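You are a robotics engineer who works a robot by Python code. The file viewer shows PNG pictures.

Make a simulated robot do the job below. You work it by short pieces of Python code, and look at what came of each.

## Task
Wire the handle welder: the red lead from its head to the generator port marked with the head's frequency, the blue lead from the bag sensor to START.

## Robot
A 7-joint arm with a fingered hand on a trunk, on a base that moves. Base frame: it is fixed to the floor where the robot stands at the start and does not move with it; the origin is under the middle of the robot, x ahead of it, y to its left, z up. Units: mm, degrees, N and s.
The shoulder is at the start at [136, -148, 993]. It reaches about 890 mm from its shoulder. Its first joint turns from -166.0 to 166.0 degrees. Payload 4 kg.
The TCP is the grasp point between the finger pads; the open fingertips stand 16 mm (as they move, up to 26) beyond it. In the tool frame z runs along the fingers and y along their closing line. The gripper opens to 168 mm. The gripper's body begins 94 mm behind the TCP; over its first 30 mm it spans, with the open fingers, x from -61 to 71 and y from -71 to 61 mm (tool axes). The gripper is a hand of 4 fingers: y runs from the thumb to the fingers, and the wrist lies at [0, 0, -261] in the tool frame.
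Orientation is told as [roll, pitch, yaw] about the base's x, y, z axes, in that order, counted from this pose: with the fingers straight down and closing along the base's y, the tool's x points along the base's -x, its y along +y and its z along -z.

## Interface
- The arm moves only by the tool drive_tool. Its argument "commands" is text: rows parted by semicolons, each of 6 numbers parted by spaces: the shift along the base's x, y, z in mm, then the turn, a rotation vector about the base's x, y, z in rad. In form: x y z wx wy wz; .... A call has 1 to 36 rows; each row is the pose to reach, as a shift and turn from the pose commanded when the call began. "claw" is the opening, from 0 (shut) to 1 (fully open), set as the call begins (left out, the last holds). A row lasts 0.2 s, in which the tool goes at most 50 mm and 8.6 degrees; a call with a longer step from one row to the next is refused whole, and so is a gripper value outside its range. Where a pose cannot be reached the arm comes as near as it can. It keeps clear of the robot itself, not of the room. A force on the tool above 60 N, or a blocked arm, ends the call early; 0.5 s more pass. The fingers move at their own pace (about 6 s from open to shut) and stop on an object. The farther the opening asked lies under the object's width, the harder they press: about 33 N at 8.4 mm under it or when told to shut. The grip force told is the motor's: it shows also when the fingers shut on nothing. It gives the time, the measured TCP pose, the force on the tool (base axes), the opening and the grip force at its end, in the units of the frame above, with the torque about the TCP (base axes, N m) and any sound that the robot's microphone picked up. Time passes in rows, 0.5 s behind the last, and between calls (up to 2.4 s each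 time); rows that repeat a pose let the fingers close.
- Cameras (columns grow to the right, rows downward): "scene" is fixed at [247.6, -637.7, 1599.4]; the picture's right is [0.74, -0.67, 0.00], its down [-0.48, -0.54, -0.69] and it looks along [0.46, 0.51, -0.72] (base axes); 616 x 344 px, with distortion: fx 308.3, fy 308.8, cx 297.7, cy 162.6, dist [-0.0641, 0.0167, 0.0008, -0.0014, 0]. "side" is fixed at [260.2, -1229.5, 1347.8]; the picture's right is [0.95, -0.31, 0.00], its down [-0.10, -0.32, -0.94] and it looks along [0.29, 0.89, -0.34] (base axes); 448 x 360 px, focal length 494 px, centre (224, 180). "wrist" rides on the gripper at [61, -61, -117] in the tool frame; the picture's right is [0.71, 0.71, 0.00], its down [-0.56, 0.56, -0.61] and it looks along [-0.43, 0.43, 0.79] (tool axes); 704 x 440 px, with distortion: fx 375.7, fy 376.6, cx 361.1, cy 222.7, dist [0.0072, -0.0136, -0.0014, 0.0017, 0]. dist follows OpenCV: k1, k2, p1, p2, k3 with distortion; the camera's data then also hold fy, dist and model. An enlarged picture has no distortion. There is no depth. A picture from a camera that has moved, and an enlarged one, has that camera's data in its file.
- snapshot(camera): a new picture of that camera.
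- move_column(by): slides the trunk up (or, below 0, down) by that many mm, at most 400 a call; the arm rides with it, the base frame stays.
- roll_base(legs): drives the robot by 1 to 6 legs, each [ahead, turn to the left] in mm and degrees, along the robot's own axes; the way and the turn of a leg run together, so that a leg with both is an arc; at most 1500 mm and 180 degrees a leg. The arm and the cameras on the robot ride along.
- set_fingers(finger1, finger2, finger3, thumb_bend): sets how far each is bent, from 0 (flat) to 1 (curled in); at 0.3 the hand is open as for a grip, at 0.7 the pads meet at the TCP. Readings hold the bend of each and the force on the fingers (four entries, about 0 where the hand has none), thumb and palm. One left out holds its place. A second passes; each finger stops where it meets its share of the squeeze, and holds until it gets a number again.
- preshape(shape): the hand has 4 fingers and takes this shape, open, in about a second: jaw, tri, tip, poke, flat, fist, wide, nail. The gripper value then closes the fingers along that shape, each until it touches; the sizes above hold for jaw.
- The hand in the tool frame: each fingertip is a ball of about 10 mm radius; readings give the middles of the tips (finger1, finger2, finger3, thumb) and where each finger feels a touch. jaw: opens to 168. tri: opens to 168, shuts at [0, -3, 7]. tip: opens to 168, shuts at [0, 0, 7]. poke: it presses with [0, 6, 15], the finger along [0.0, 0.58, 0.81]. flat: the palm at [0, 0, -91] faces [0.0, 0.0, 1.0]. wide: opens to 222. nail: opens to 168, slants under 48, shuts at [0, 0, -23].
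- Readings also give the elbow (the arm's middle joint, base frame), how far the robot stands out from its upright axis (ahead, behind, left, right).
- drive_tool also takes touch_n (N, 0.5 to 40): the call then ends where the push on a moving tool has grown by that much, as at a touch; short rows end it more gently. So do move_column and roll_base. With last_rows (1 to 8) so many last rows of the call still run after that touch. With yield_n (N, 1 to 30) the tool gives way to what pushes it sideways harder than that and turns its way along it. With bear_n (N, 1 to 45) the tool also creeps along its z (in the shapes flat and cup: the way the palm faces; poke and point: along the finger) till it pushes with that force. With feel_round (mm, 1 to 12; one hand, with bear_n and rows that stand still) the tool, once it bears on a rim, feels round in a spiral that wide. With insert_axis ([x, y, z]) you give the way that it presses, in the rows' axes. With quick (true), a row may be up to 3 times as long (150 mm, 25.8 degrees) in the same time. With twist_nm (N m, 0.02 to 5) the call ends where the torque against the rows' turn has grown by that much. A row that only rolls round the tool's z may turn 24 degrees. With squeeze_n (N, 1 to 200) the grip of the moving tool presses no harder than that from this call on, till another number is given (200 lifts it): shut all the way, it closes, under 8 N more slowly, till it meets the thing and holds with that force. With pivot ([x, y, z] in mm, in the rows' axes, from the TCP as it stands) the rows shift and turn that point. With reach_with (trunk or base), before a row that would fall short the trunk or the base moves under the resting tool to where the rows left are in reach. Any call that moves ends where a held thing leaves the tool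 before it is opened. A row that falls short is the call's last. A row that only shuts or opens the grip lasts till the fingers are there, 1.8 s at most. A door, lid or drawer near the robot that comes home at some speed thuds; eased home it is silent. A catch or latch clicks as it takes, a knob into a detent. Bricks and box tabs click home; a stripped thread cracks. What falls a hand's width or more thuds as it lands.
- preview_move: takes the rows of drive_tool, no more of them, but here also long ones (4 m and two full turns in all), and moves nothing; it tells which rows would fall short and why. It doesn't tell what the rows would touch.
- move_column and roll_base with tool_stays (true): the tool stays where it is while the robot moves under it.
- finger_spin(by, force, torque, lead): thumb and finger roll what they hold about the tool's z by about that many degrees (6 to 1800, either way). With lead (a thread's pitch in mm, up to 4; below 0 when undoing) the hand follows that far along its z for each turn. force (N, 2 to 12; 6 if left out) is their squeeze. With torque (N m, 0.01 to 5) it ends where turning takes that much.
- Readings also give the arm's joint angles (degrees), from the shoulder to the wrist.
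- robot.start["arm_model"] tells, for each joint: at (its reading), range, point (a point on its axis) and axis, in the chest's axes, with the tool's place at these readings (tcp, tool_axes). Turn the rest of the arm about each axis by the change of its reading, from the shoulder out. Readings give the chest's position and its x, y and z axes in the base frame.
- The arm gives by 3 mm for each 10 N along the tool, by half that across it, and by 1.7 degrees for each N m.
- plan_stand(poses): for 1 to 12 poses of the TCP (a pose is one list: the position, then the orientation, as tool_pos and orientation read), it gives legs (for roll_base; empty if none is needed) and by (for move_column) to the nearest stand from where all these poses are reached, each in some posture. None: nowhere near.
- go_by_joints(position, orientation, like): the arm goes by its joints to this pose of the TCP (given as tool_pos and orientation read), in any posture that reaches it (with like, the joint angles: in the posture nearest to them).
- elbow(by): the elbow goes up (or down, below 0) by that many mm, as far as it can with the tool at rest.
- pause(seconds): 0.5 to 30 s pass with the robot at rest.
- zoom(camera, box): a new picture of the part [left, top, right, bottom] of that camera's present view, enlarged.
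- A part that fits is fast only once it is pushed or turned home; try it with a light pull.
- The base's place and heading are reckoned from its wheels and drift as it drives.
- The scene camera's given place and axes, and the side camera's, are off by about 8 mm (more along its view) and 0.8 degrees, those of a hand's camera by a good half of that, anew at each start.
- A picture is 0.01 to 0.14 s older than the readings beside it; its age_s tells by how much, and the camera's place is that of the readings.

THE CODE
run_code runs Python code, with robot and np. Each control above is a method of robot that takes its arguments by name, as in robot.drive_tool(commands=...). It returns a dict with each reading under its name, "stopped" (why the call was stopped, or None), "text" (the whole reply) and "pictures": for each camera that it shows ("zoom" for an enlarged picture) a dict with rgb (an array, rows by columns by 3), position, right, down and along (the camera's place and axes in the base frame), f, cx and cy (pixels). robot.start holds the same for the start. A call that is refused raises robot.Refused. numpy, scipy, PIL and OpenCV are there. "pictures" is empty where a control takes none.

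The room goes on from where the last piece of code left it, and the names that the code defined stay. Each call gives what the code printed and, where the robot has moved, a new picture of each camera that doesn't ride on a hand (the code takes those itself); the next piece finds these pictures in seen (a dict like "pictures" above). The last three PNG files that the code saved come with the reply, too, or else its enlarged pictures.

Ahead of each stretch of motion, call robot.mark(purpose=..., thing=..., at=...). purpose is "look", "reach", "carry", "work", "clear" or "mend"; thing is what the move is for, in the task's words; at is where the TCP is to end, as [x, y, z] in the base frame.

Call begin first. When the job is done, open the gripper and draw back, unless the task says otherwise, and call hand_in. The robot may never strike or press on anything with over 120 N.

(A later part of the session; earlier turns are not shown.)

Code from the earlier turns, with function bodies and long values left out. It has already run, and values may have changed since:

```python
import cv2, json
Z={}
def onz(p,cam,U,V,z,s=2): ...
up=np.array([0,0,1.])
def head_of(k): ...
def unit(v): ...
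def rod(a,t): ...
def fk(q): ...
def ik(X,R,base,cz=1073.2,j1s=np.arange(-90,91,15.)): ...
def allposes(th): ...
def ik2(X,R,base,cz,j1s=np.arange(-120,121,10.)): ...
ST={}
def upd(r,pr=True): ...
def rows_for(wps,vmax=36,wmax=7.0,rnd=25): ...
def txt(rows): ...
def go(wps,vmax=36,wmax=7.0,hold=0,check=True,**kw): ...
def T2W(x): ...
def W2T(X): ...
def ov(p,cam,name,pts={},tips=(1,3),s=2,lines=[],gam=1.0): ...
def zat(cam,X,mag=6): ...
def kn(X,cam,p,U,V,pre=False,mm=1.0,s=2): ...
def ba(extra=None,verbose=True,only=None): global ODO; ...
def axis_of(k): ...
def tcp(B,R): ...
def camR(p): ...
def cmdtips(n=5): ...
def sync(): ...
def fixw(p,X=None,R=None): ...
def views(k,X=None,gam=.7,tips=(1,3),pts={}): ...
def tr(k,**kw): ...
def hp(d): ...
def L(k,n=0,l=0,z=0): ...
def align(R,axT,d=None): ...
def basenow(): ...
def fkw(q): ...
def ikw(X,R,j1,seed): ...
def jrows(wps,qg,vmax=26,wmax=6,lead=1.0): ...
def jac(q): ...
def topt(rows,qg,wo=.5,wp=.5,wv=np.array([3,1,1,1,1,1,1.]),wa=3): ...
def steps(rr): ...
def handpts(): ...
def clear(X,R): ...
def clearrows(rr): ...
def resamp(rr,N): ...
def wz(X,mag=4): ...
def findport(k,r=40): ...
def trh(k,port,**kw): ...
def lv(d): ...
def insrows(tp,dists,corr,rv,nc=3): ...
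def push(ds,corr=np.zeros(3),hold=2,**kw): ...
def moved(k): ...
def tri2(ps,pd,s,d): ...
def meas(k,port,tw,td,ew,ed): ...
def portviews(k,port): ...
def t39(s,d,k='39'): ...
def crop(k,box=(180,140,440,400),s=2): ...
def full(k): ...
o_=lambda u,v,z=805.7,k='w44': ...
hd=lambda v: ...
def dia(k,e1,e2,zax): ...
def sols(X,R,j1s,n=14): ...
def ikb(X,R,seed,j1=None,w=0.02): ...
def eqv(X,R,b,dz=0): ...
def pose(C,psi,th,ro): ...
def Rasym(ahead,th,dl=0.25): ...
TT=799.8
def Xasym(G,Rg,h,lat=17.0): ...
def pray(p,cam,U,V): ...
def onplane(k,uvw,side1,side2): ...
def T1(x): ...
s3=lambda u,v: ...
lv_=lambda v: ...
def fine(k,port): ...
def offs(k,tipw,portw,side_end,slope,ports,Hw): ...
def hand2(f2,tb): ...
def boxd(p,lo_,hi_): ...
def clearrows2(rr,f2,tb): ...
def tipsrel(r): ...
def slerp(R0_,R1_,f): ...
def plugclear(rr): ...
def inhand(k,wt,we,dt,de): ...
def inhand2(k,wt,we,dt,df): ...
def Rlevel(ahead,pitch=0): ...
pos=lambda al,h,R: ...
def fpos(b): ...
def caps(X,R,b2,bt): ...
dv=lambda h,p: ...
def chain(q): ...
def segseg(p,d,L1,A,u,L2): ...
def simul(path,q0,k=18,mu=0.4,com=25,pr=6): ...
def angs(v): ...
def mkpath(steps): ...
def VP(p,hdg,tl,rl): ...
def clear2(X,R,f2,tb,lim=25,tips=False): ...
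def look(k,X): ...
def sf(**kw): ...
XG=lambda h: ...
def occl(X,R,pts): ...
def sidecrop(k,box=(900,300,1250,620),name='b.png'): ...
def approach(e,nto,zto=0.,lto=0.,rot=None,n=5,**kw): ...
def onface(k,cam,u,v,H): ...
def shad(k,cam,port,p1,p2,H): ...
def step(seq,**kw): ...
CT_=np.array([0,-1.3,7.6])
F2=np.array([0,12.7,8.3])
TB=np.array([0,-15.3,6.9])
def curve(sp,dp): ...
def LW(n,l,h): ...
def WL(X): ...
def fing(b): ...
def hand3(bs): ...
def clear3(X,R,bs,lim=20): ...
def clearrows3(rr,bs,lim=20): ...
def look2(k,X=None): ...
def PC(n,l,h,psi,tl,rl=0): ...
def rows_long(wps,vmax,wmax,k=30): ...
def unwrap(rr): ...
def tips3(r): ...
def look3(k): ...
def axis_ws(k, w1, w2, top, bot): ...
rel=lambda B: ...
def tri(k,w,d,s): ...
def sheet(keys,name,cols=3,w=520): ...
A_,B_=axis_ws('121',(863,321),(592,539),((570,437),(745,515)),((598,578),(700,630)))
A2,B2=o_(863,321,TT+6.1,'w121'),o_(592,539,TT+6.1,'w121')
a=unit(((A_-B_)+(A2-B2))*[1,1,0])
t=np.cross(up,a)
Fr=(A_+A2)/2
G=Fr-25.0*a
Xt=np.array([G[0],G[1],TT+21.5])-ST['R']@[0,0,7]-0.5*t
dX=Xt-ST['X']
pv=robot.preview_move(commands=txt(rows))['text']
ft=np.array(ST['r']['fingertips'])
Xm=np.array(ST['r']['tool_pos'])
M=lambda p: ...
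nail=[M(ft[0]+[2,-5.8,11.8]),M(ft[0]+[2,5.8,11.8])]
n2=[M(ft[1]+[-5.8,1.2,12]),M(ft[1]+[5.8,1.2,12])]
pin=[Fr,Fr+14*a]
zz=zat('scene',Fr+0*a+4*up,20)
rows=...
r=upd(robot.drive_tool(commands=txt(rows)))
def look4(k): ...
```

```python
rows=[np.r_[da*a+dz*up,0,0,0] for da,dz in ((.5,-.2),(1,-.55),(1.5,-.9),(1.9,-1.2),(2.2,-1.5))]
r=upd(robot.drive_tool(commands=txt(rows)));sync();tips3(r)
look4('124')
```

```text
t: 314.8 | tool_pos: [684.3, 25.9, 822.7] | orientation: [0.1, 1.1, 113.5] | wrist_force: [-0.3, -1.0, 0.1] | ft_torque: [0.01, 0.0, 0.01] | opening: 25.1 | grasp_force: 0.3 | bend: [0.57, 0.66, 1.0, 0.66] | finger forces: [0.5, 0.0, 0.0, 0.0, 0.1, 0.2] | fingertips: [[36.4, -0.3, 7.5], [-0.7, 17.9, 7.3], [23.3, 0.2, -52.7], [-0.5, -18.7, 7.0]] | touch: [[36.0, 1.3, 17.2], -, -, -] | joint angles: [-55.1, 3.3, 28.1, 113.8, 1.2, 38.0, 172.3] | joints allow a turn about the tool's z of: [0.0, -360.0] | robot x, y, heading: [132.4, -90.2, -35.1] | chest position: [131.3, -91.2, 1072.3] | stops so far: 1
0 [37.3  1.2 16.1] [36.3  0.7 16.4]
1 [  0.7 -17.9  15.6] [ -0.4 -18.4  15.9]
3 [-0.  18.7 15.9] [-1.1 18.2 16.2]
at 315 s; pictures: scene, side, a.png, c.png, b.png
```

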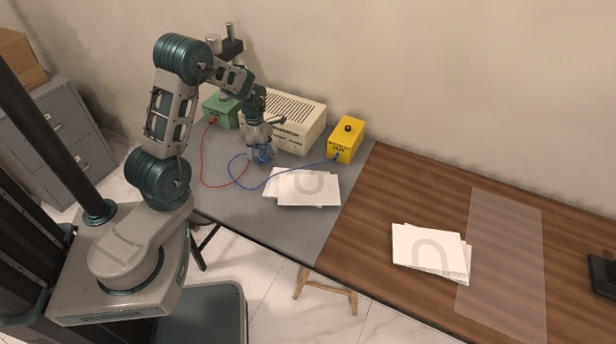

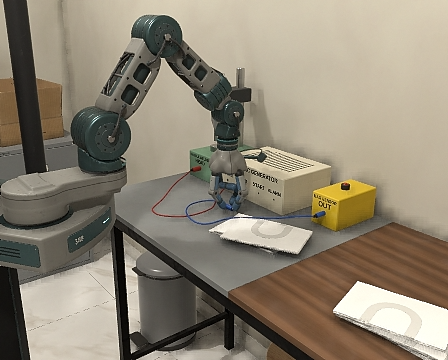

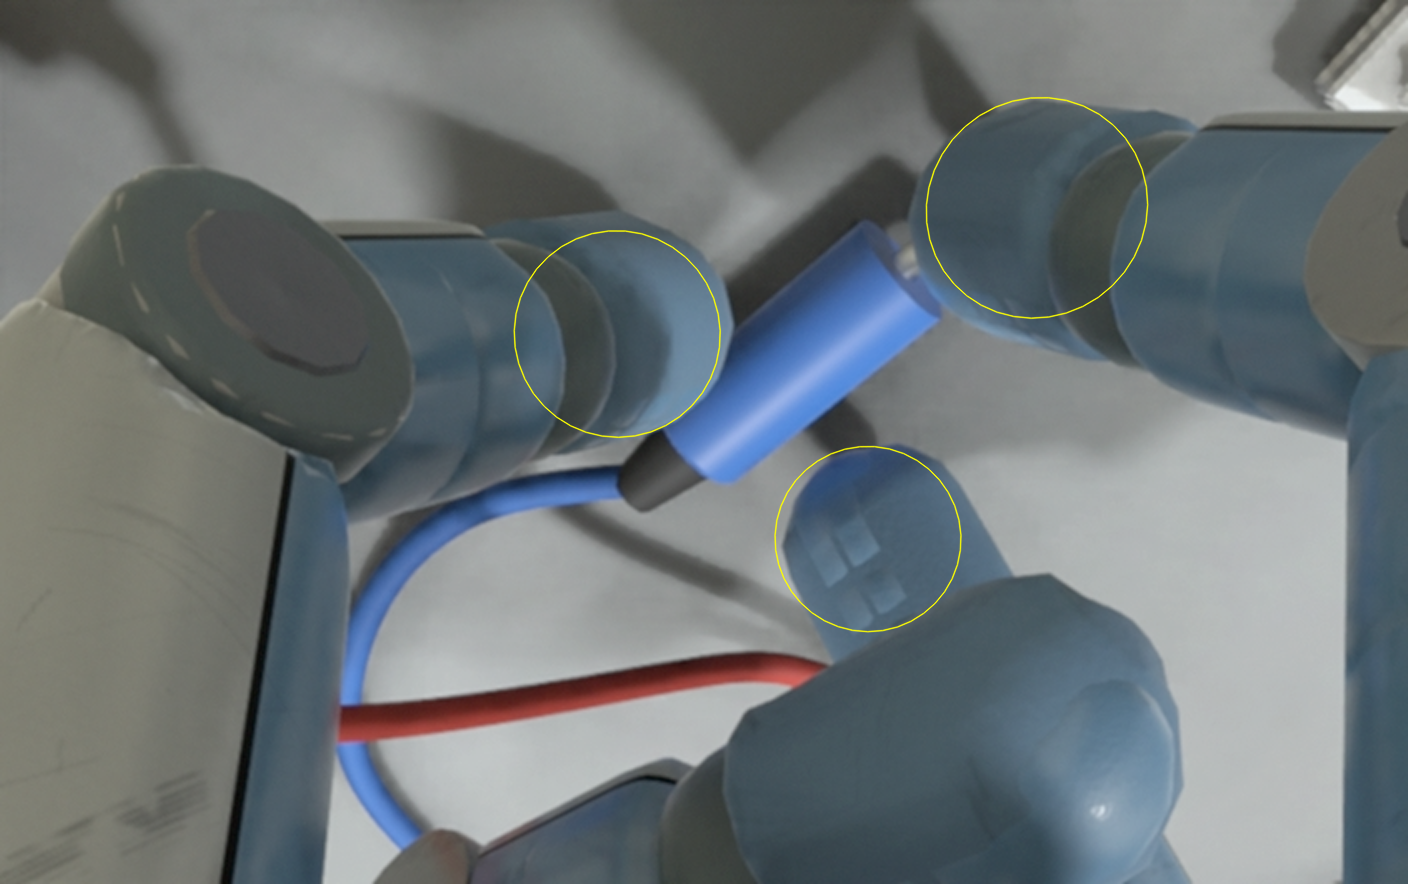

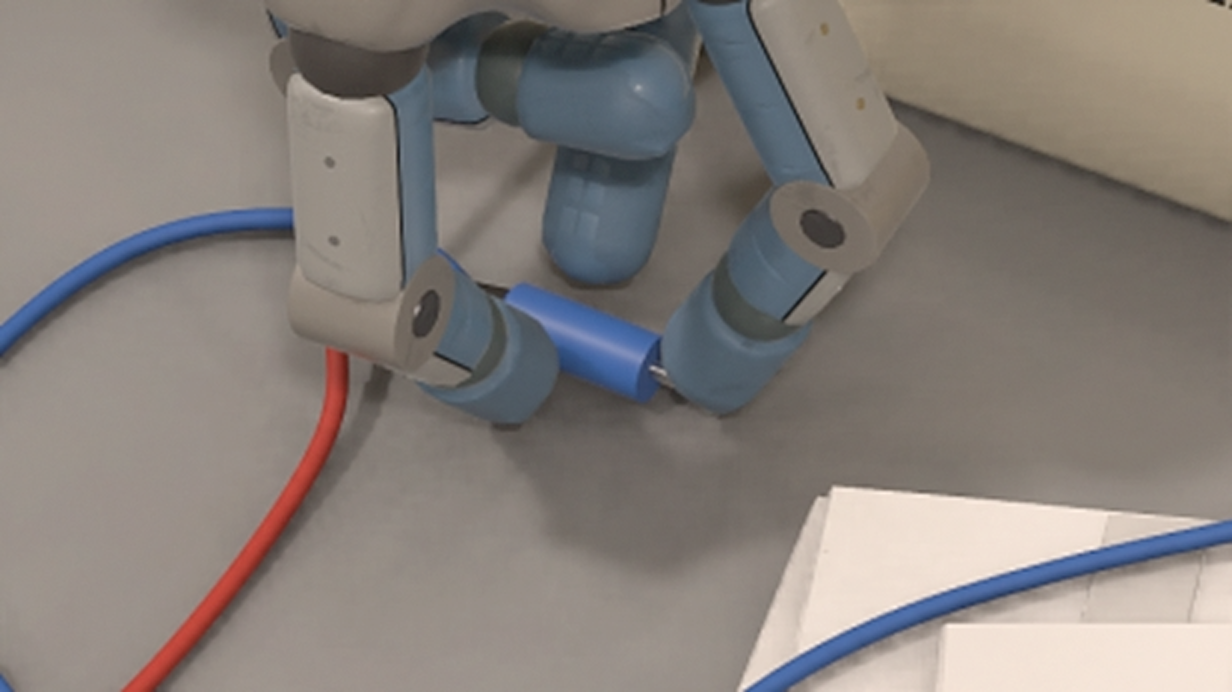

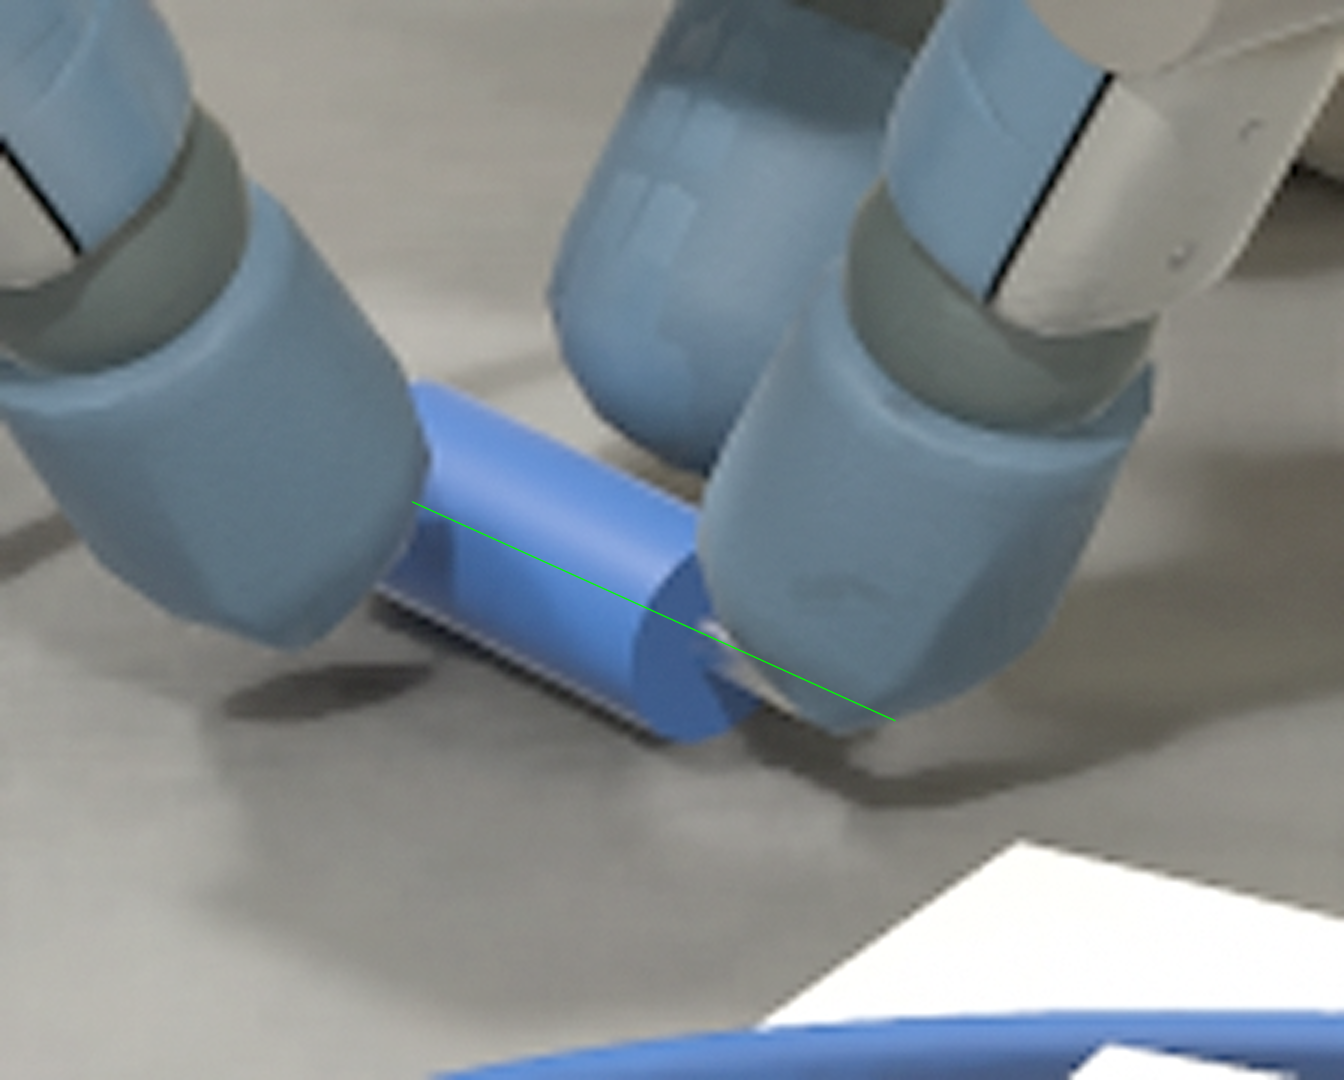

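```python
A2,B2=o_(902,270,TT+6.1,'w124'),o_(630,497,TT+6.1,'w124');print(rel(A2),rel(B2),hd(A2-B2))
a=unit((A2-B2)*[1,1,0]);t=np.cross(up,a);Fr=A2.copy();G=Fr-17.0*a
Xt=np.array([G[0],G[1],TT+21.5])-ST['R']@[0,0,7];dX=Xt-ST['X'];print(dX)
rows=[np.r_[dX*[u_,u_,v_],0,0,0] for u_,v_ in ((0,.4),(.2,.85),(.6,1),(1,1))]
pv=robot.preview_move(commands=txt(rows))['text'];assert pv.startswith('every row')
robot.mark(purpose='mend',thing='blue lead, free plug',at=[float(v) for v in Xt-[0,0,9]])
r=upd(robot.drive_tool(commands=txt(rows)))
r=sf(finger1=0.602,finger2=0.680,thumb_bend=0.685)
sync();tips3(r);look4('125')
```

```text
[20.6 -0.6  6.1] [-20.2  -1.4   6.1] -66.80398654095738
[ 0.95 -3.65  5.3 ]
t: 316.6 | tool_pos: [685.1, 24.2, 830.1] | orientation: [0.1, 1.1, 113.5] | wrist_force: [-0.7, 0.7, 1.0] | ft_torque: [-0.03, 0.01, 0.01] | opening: 24.0 | grasp_force: 0.0 | bend: [0.58, 0.66, 1.0, 0.66] | finger forces: [0.0, 0.1, 0.1, 0.0, 0.1, 0.0] | fingertips: [[35.0, 0.1, 7.3], [-0.7, 17.9, 7.3], [23.3, 0.2, -52.7], [-0.5, -18.7, 7.0]] | joint angles: [-54.8, 3.4, 27.2, 113.8, 1.2, 38.9, 172.0] | joints allow a turn about the tool's z of: [0.0, -360.0] | robot x, y, heading: [132.4, -90.2, -35.1] | chest position: [131.2, -91.3, 1072.3] | stops so far: 1
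{'finger1': 0.602, 'finger2': 0.68, 'thumb_bend': 0.685} t 317.4 bend [0.6, 0.68, 1.0, 0.68] F [0.1, 0.1, 0.0, 0.0, 0.0, 0.0] f2 [ 0.4 14.8  6.8] th [  0.5 -13.8   7.3] f3 [ 23.3   0.2 -52.7] dist 28.6 []
0 [30.1  1.5 23.8] [31.1  1.  21.9]
1 [ -0.4 -13.7  23.4] [  0.6 -14.3  21.5]
3 [-0.4 14.9 22.9] [ 0.5 14.3 21. ]
at 317 s; pictures: scene, side, a.png, c.png, b.png
```

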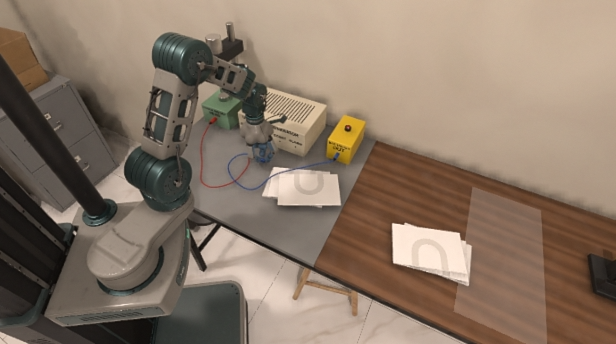

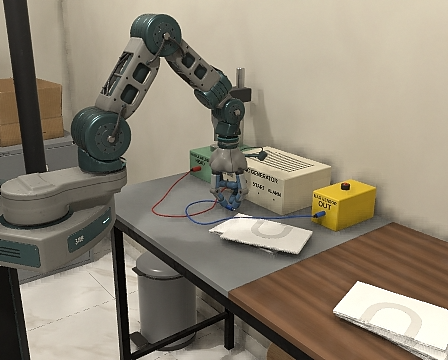

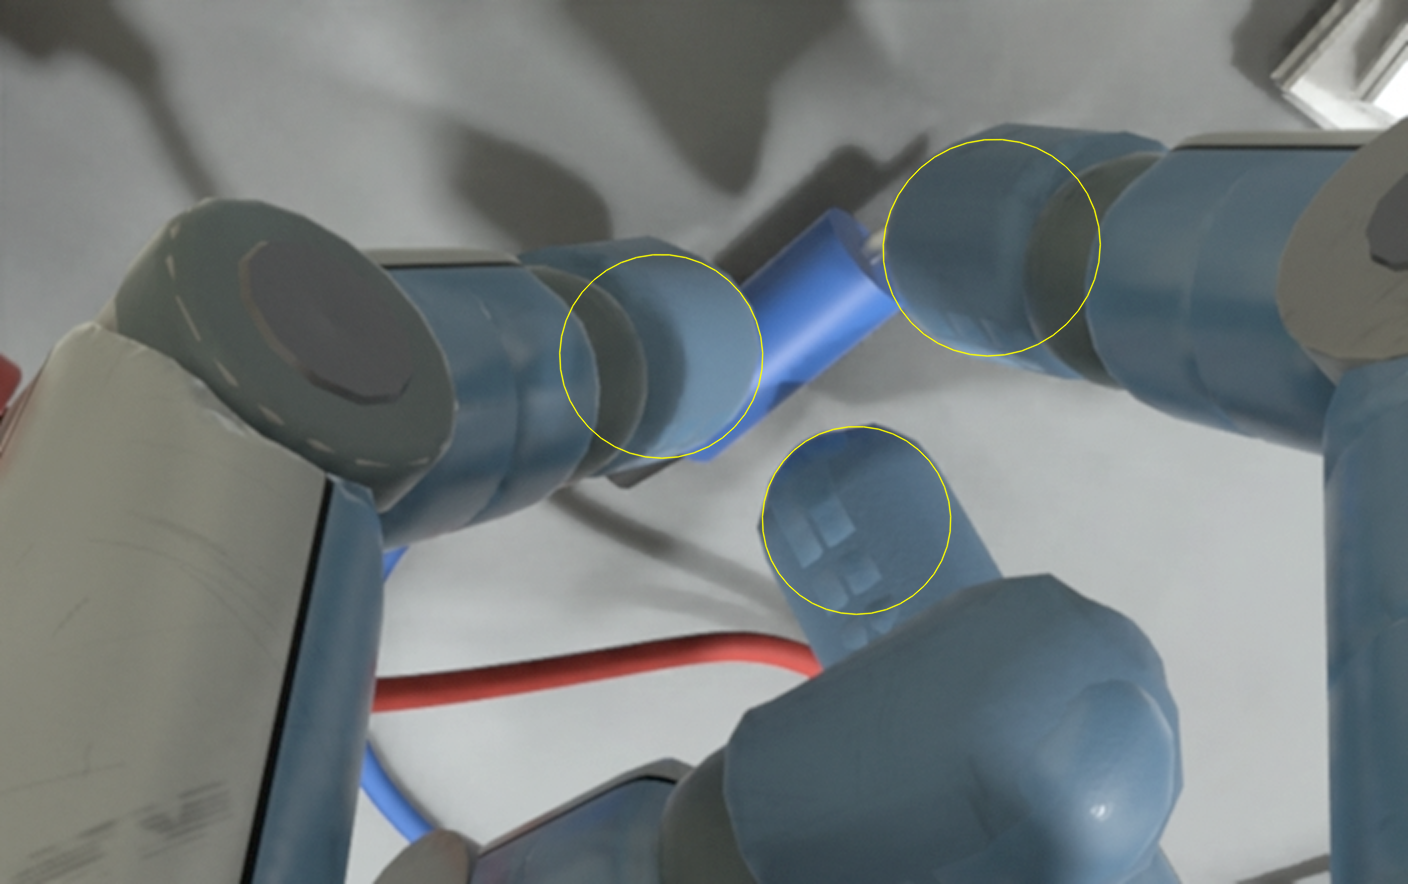

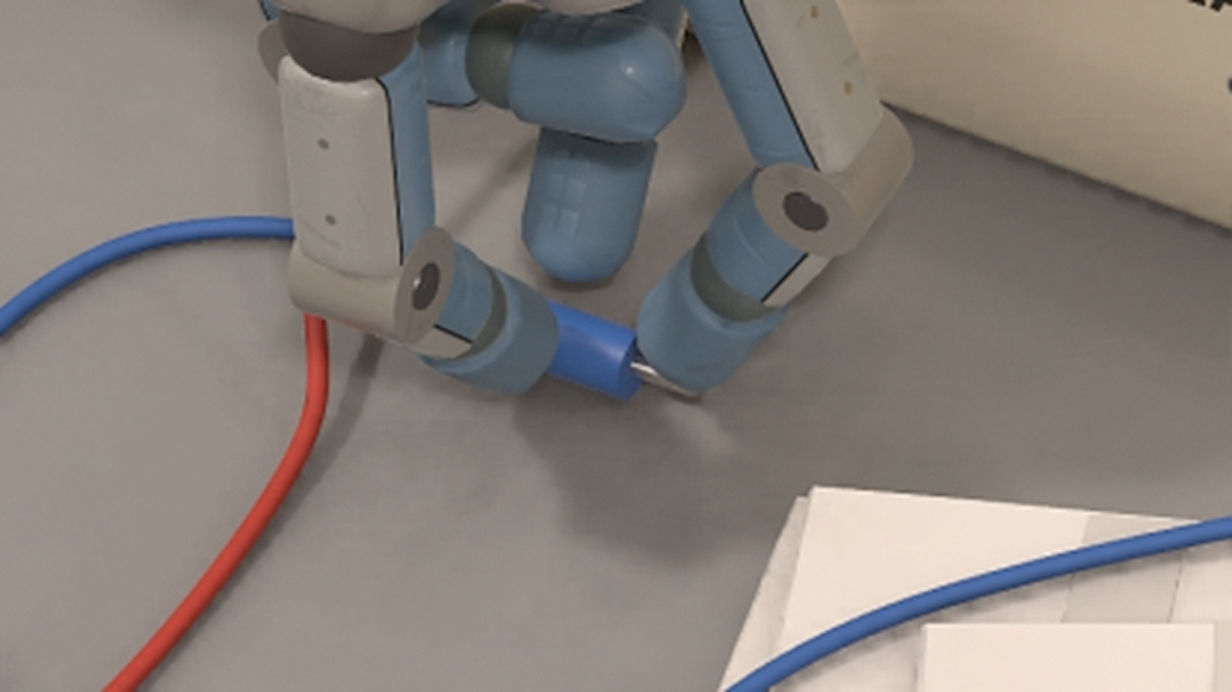

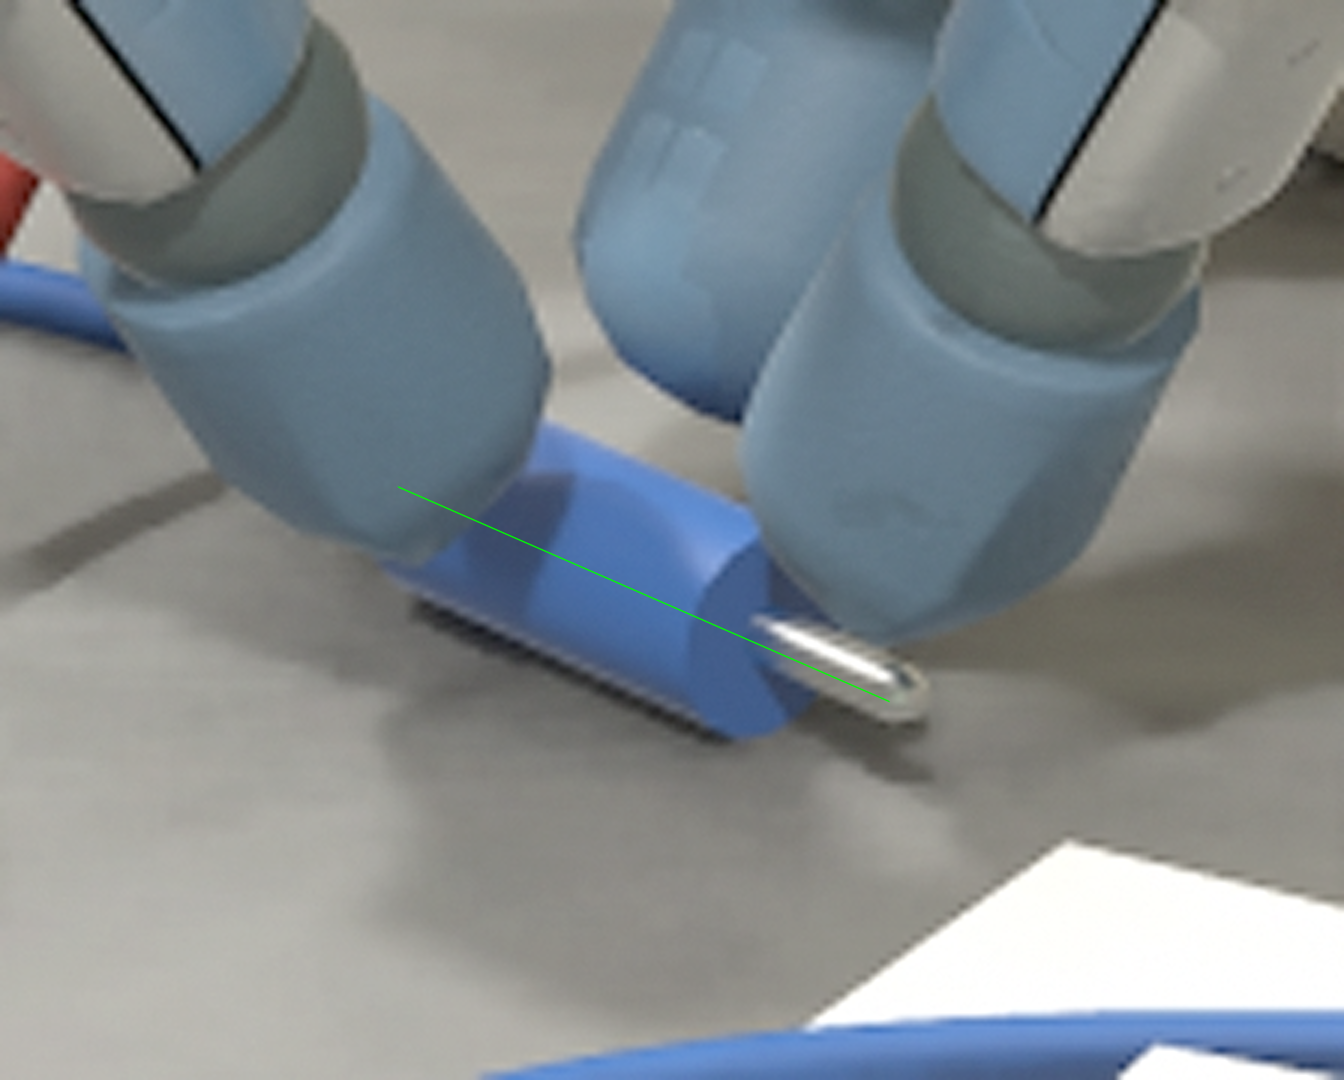

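```python
k='125'
Fs=onz(Z['d125b'],'side',*s3(760,637),TT+6.1);Ts=onz(Z['d125b'],'side',*s3(902,696),TT+6.1)
Fc=onz(Z['s125'],'scene',633,367,TT+6.1)
print('side',rel(Fs),rel(Ts),hd(Ts-Fs),'scene',rel(Fc))
def circ(C,ax,r,n=40):
    u=unit(np.cross(ax,[0.1,0.2,1]));v=np.cross(ax,u);an=np.linspace(0,2*np.pi,n)[:,None];return C+r*(u*np.cos(an)+v*np.sin(an))
def pluglines(Fr_,ax): return [circ(Fr_,ax,6.5),circ(Fr_-30*ax,ax,6.5),circ(Fr_-40*ax,ax,3),[Fr_-40*ax,Fr_+14*ax]]
Fw=o_(868,255,TT+6.1,'w125');print('wrist',rel(Fw),rel(o_(614,473,TT+6.1,'w125')))
o,dw=pray(Z['w125'],'wrist',868,255);print('ray',np.round([dw@a,dw@t,dw[2]],2),'cam pose uses', np.round(o-T2W([61,-61,-117]),1),np.round(np.array(ST['r']['tool_pos'])-ST['X'],1))
ft=np.array(ST['r']['fingertips']);M=T2W
nail=[M(ft[0]+[1.8,-5.8,11.8]),M(ft[0]+[1.8,5.8,11.8])];n2=[M(ft[1]+[-5.8,.8,12]),M(ft[1]+[5.8,.8,12])]
ov(Z['d125b'],'side','b.png',tips=(0,1,3),s=3,gam=.7,lines=[nail,n2]+pluglines(Fs,a))
ov(Z['w125'],'wrist','a.png',tips=(0,1,3),gam=.7,lines=pluglines(Fs,a))
zz=zat('scene',Fr+0*a+4*up,20);ov(zz,'scene','c.png',tips=(0,1,3),gam=.7,lines=[nail,n2]+pluglines(Fs,a))
```

```text
side [18.7  0.8  6.1] [30.9  1.1  6.1] -65.3582839869714 scene [18.5  1.   6.1]
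wrist [18.   1.3  6.1] [-21.7   1.2   6.1]
ray [-0.25 -0.41 -0.88] cam pose uses [-21.    5.3 -46.1] [0.1 1.1 1.9]
at 317 s; pictures: b.png, a.png, c.png
```

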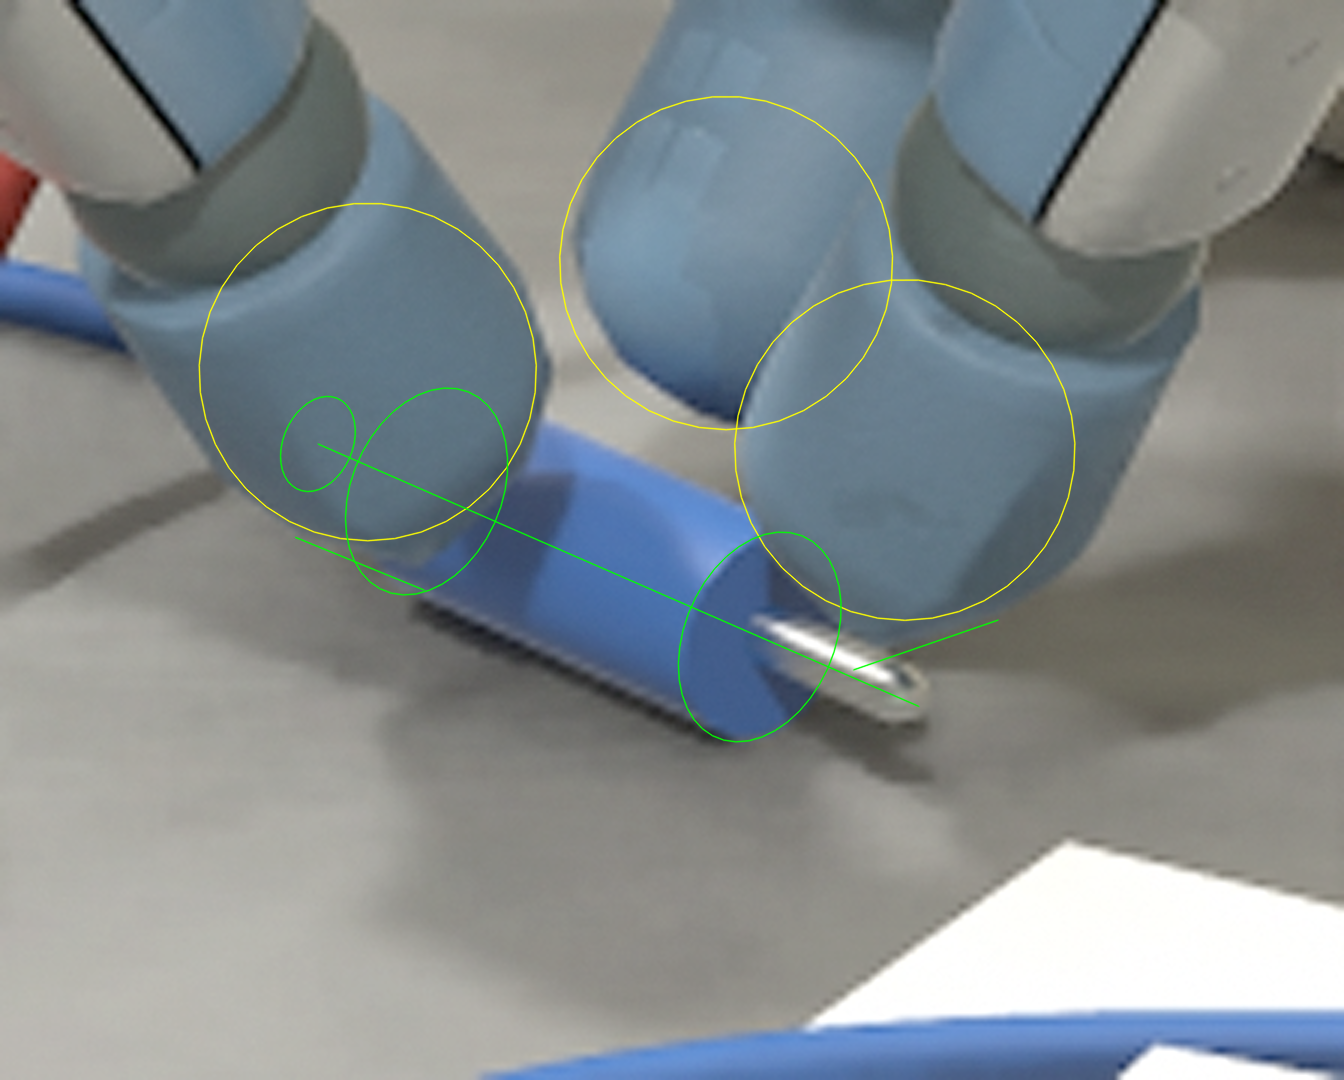

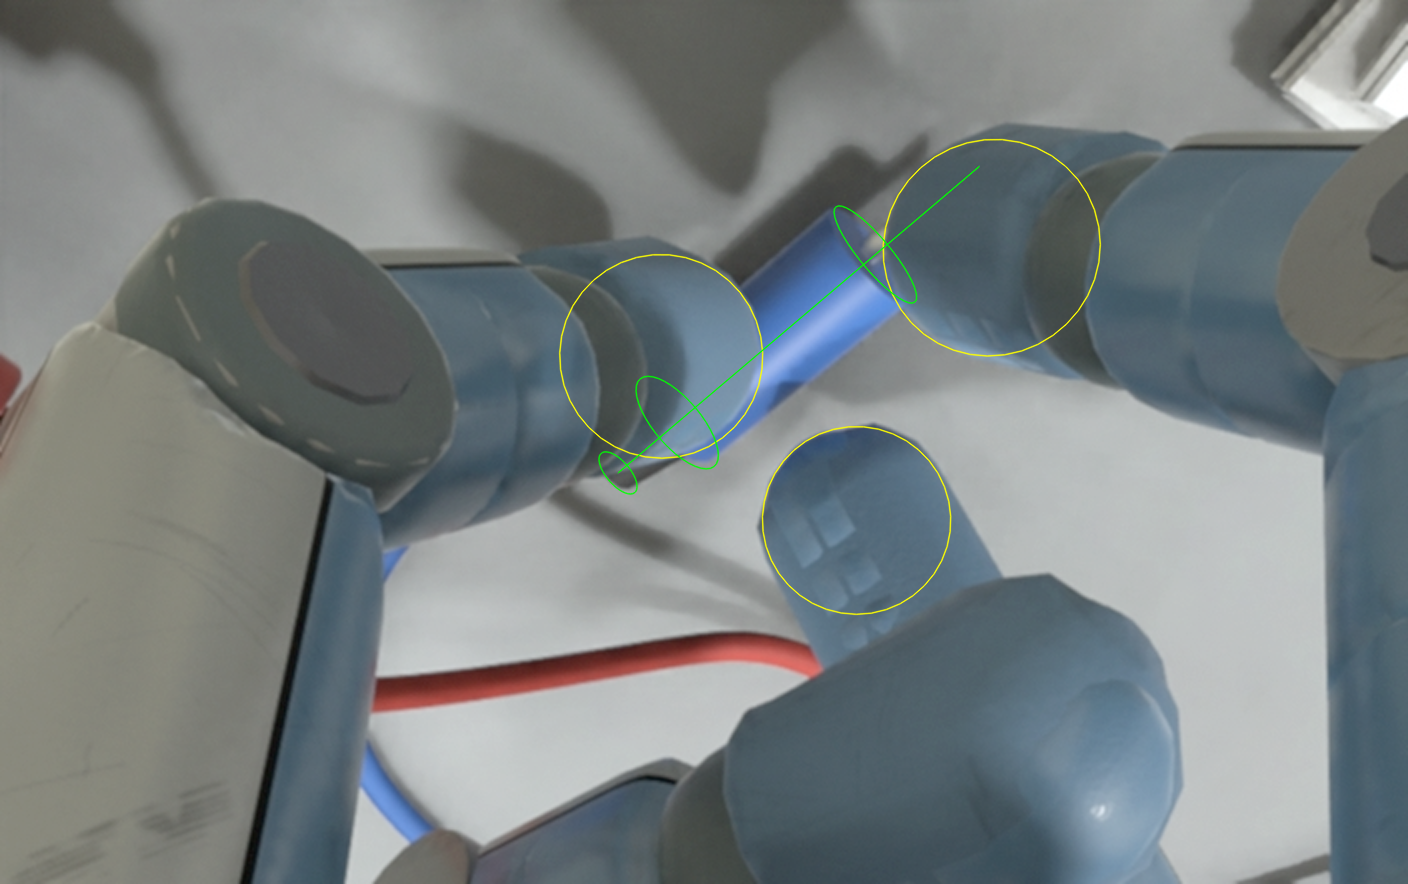

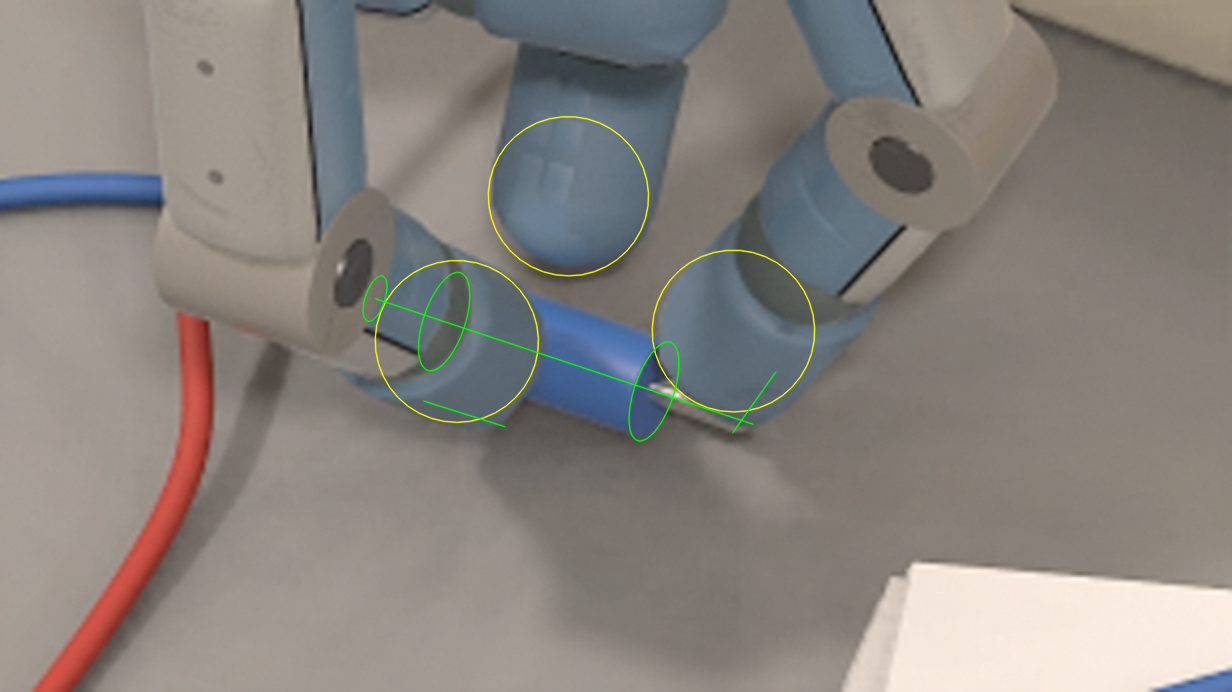

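```python
Fr=Fs.copy();G=Fr-17*a
robot.mark(purpose='reach',thing='blue lead, free plug',at=[float(v) for v in ST['X']-[0,0,9.5]])
rows=[np.r_[min(1,(i+1)/2)*(0.2*t+0.2*a)+dz*up,0,0,0] for i,dz in enumerate((-1,-3,-5.5,-8,-10.5,-12.8,-14.6,-15.8,-15.5,-13,-10.8,-9.5))]
r=upd(robot.drive_tool(commands=txt(rows)));sync();tips3(r)
zz=zat('side',Fr-5*a+4*up,18);ov(zz,'side','c0.png',tips=(),s=3,gam=.7,lines=[[Fr-30*a,Fr+14*a]])
ff=r['finger forces']
if r['stopped'] is None and ff[1]>2 and ff[4]>2: r=sf(finger1=0.53)
look4('126')
im=np.hstack([cv2.imread('c0.png'),cv2.imread('b.png')]);cv2.imwrite('b.png',cv2.resize(im,None,fx=.62,fy=.62))
```

```text
t: 320.3 | tool_pos: [685.9, 22.6, 818.9] | orientation: [0.1, 1.1, 113.6] | wrist_force: [0.7, 0.5, 1.1] | ft_torque: [0.0, -0.03, 0.01] | opening: 18.9 | grasp_force: 1.6 | bend: [0.6, 0.67, 1.0, 0.68] | finger forces: [0.3, 1.4, 0.0, 0.1, 1.5, 0.0] | fingertips: [[31.0, -0.3, 7.0], [-0.7, 15.1, 7.3], [23.3, 0.2, -52.7], [0.3, -14.4, 6.1]] | touch: [[26.9, -1.4, 15.2], [0.8, 6.3, 7.7], -, [-0.3, -6.2, 6.6]] | joint angles: [-54.8, 3.5, 28.7, 113.9, 1.2, 37.4, 171.9] | joints allow a turn about the tool's z of: [0.0, -360.0] | robot x, y, heading: [132.4, -90.2, -35.1] | chest position: [131.3, -91.3, 1072.2] | stops so far: 1
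0 [30.3  0.8 12.7] [30.   0.3 12.2]
1 [ -1.3 -14.8  11.8] [ -1.6 -15.4  11.3]
3 [-0.5 14.7 13. ] [-0.9 14.2 12.4]
at 320 s; pictures: scene, side, a.png, c.png, b.png
```

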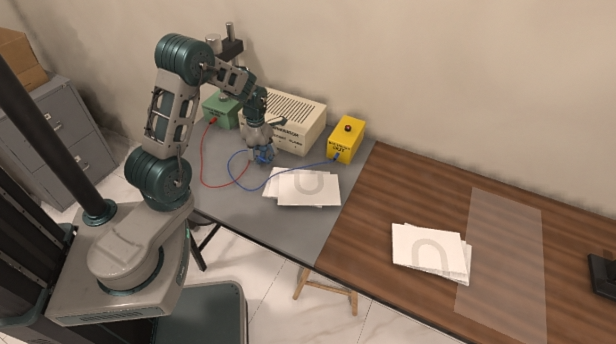

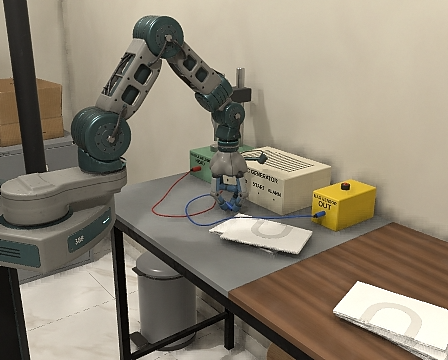

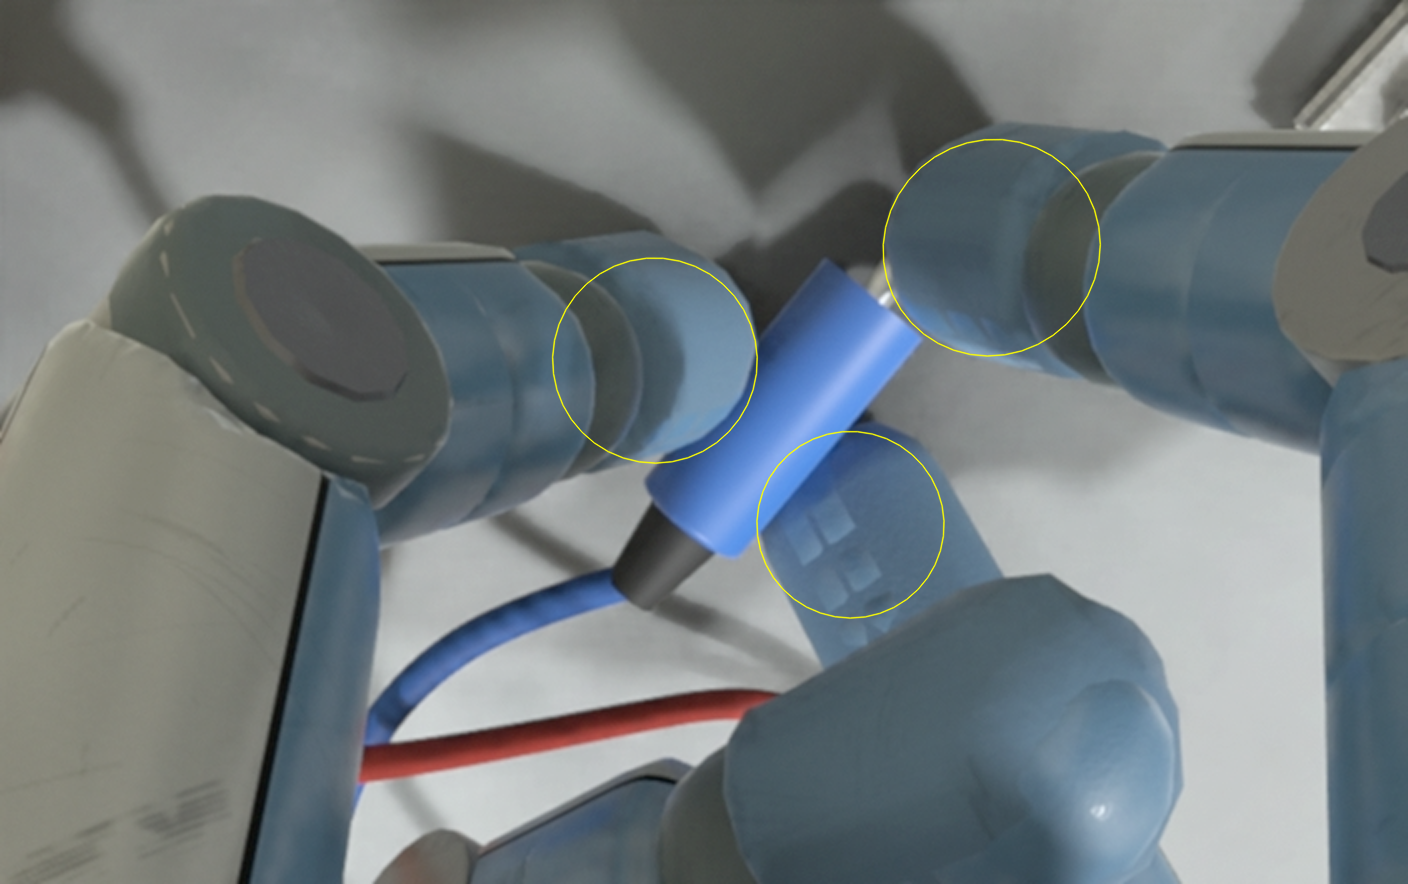

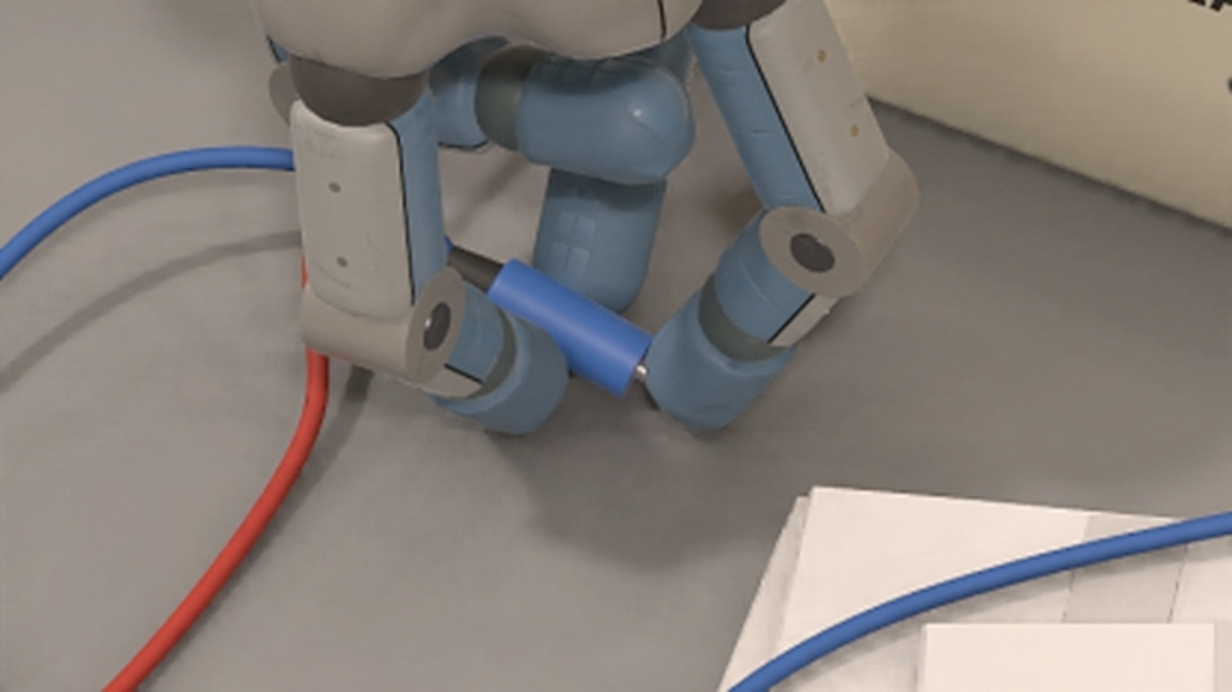

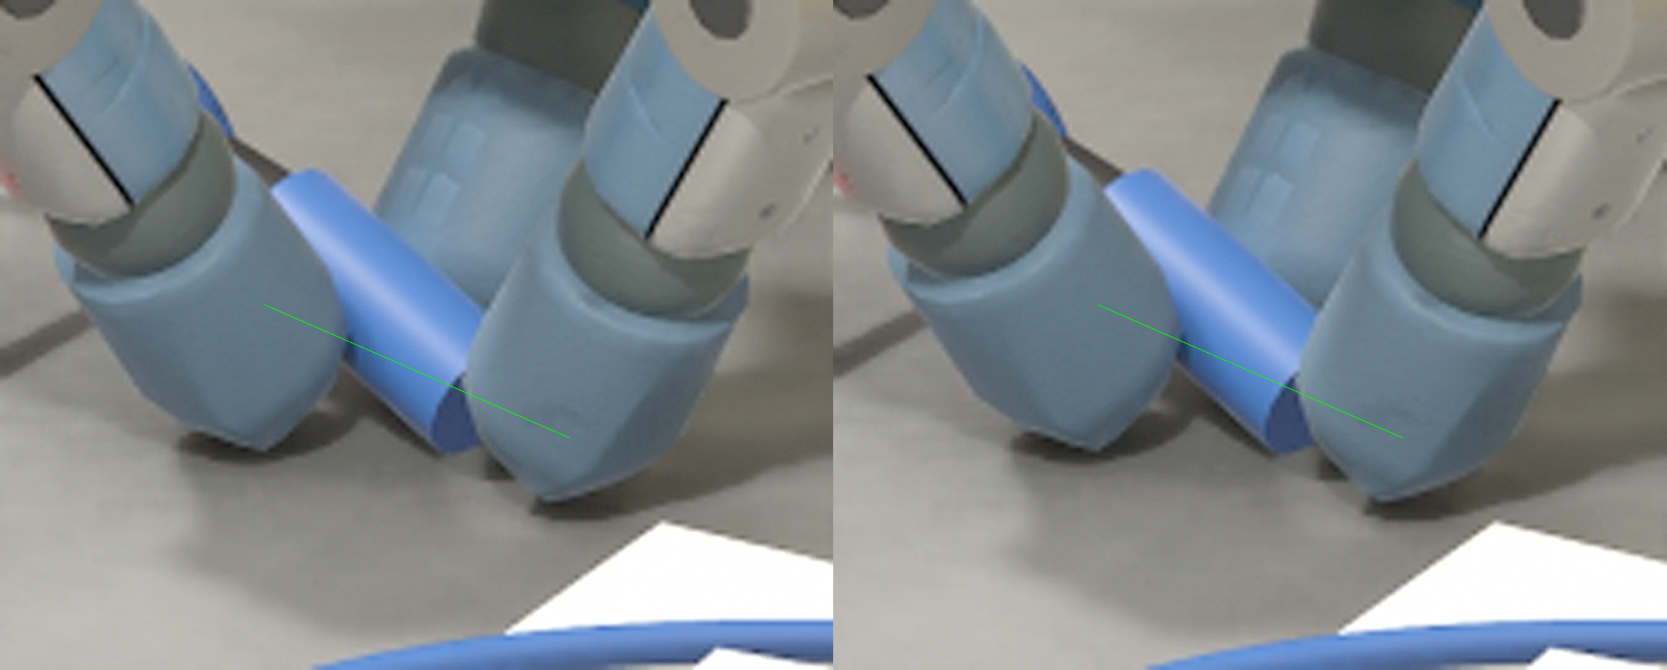

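```python
def edges_side(p,name='c.png'):
    rgb=np.asarray(p['rgb']).astype(float);return rgb
def inhand3(k,wf,we,top,bot,pr=True):
    global F2,TB,CT_
    ft=np.array(ST['r']['fingertips']);F2,TB=ft[1],ft[3];CT_=(F2+TB)/2
    def nrm(L):
        o,d1=pray(Z['d'+k+'b'],'side',*s3(*L[0]));o,d2=pray(Z['d'+k+'b'],'side',*s3(*L[1]));return o,unit(np.cross(d1,d2))
    o,n1=nrm(top);o,n2=nrm(bot);nn=n1+n2
    pts=[]
    for uv in (wf,we):
        ow,dw=pray(Z['w'+k],'wrist',*uv);pts.append(ow+dw*((o-ow)@nn)/(dw@nn))
    Rk_=np.array(Z['w'+k]['R']);Xk=np.array(Z['w'+k]['X']);fT,eT_=[Rk_.T@(p-Xk) for p in pts];aT=unit(fT-eT_);v=CT_-fT
    dn=unit(np.cross(TB-F2,aT));dn*=np.sign(dn[2])
    print(k,'len %.1f pitch %.1f head %.1f'%(np.linalg.norm(fT-eT_),np.degrees(np.arcsin(unit(pts[0]-pts[1])[2])),hd(pts[0]-pts[1])),'axT',aT,'theta %.1f'%np.degrees(np.arctan2(aT[2],aT[0])),'s %.1f'%(-v@aT),'out %.1f'%(-v@dn),'side %.1f'%(-v@unit(TB-F2)))
    return fT,eT_,aT
fT,eT,axT=inhand3('126',(876,298),(630,593),((519,282),(785,511)),((556,577),(710,726)))
ov(Z['d126b'],'side','b.png',tips=(0,1,3),s=3,gam=.7,lines=pluglines(T2W(fT),ST['R']@axT))
ov(Z['w126'],'wrist','a.png',tips=(0,1,3),gam=.7,lines=pluglines(T2W(fT),ST['R']@axT))
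zz=zat('side',LW(-110,-20,20),5);ov(zz,'side','c.png',tips=(),s=3,gam=.7)
```

```text
126 len 40.6 pitch -20.6 head -64.9 axT [ 0.93 -0.03  0.37] theta 21.7 s 19.5 out 4.0 side -0.9
at 320 s; pictures: b.png, a.png, c.png
```

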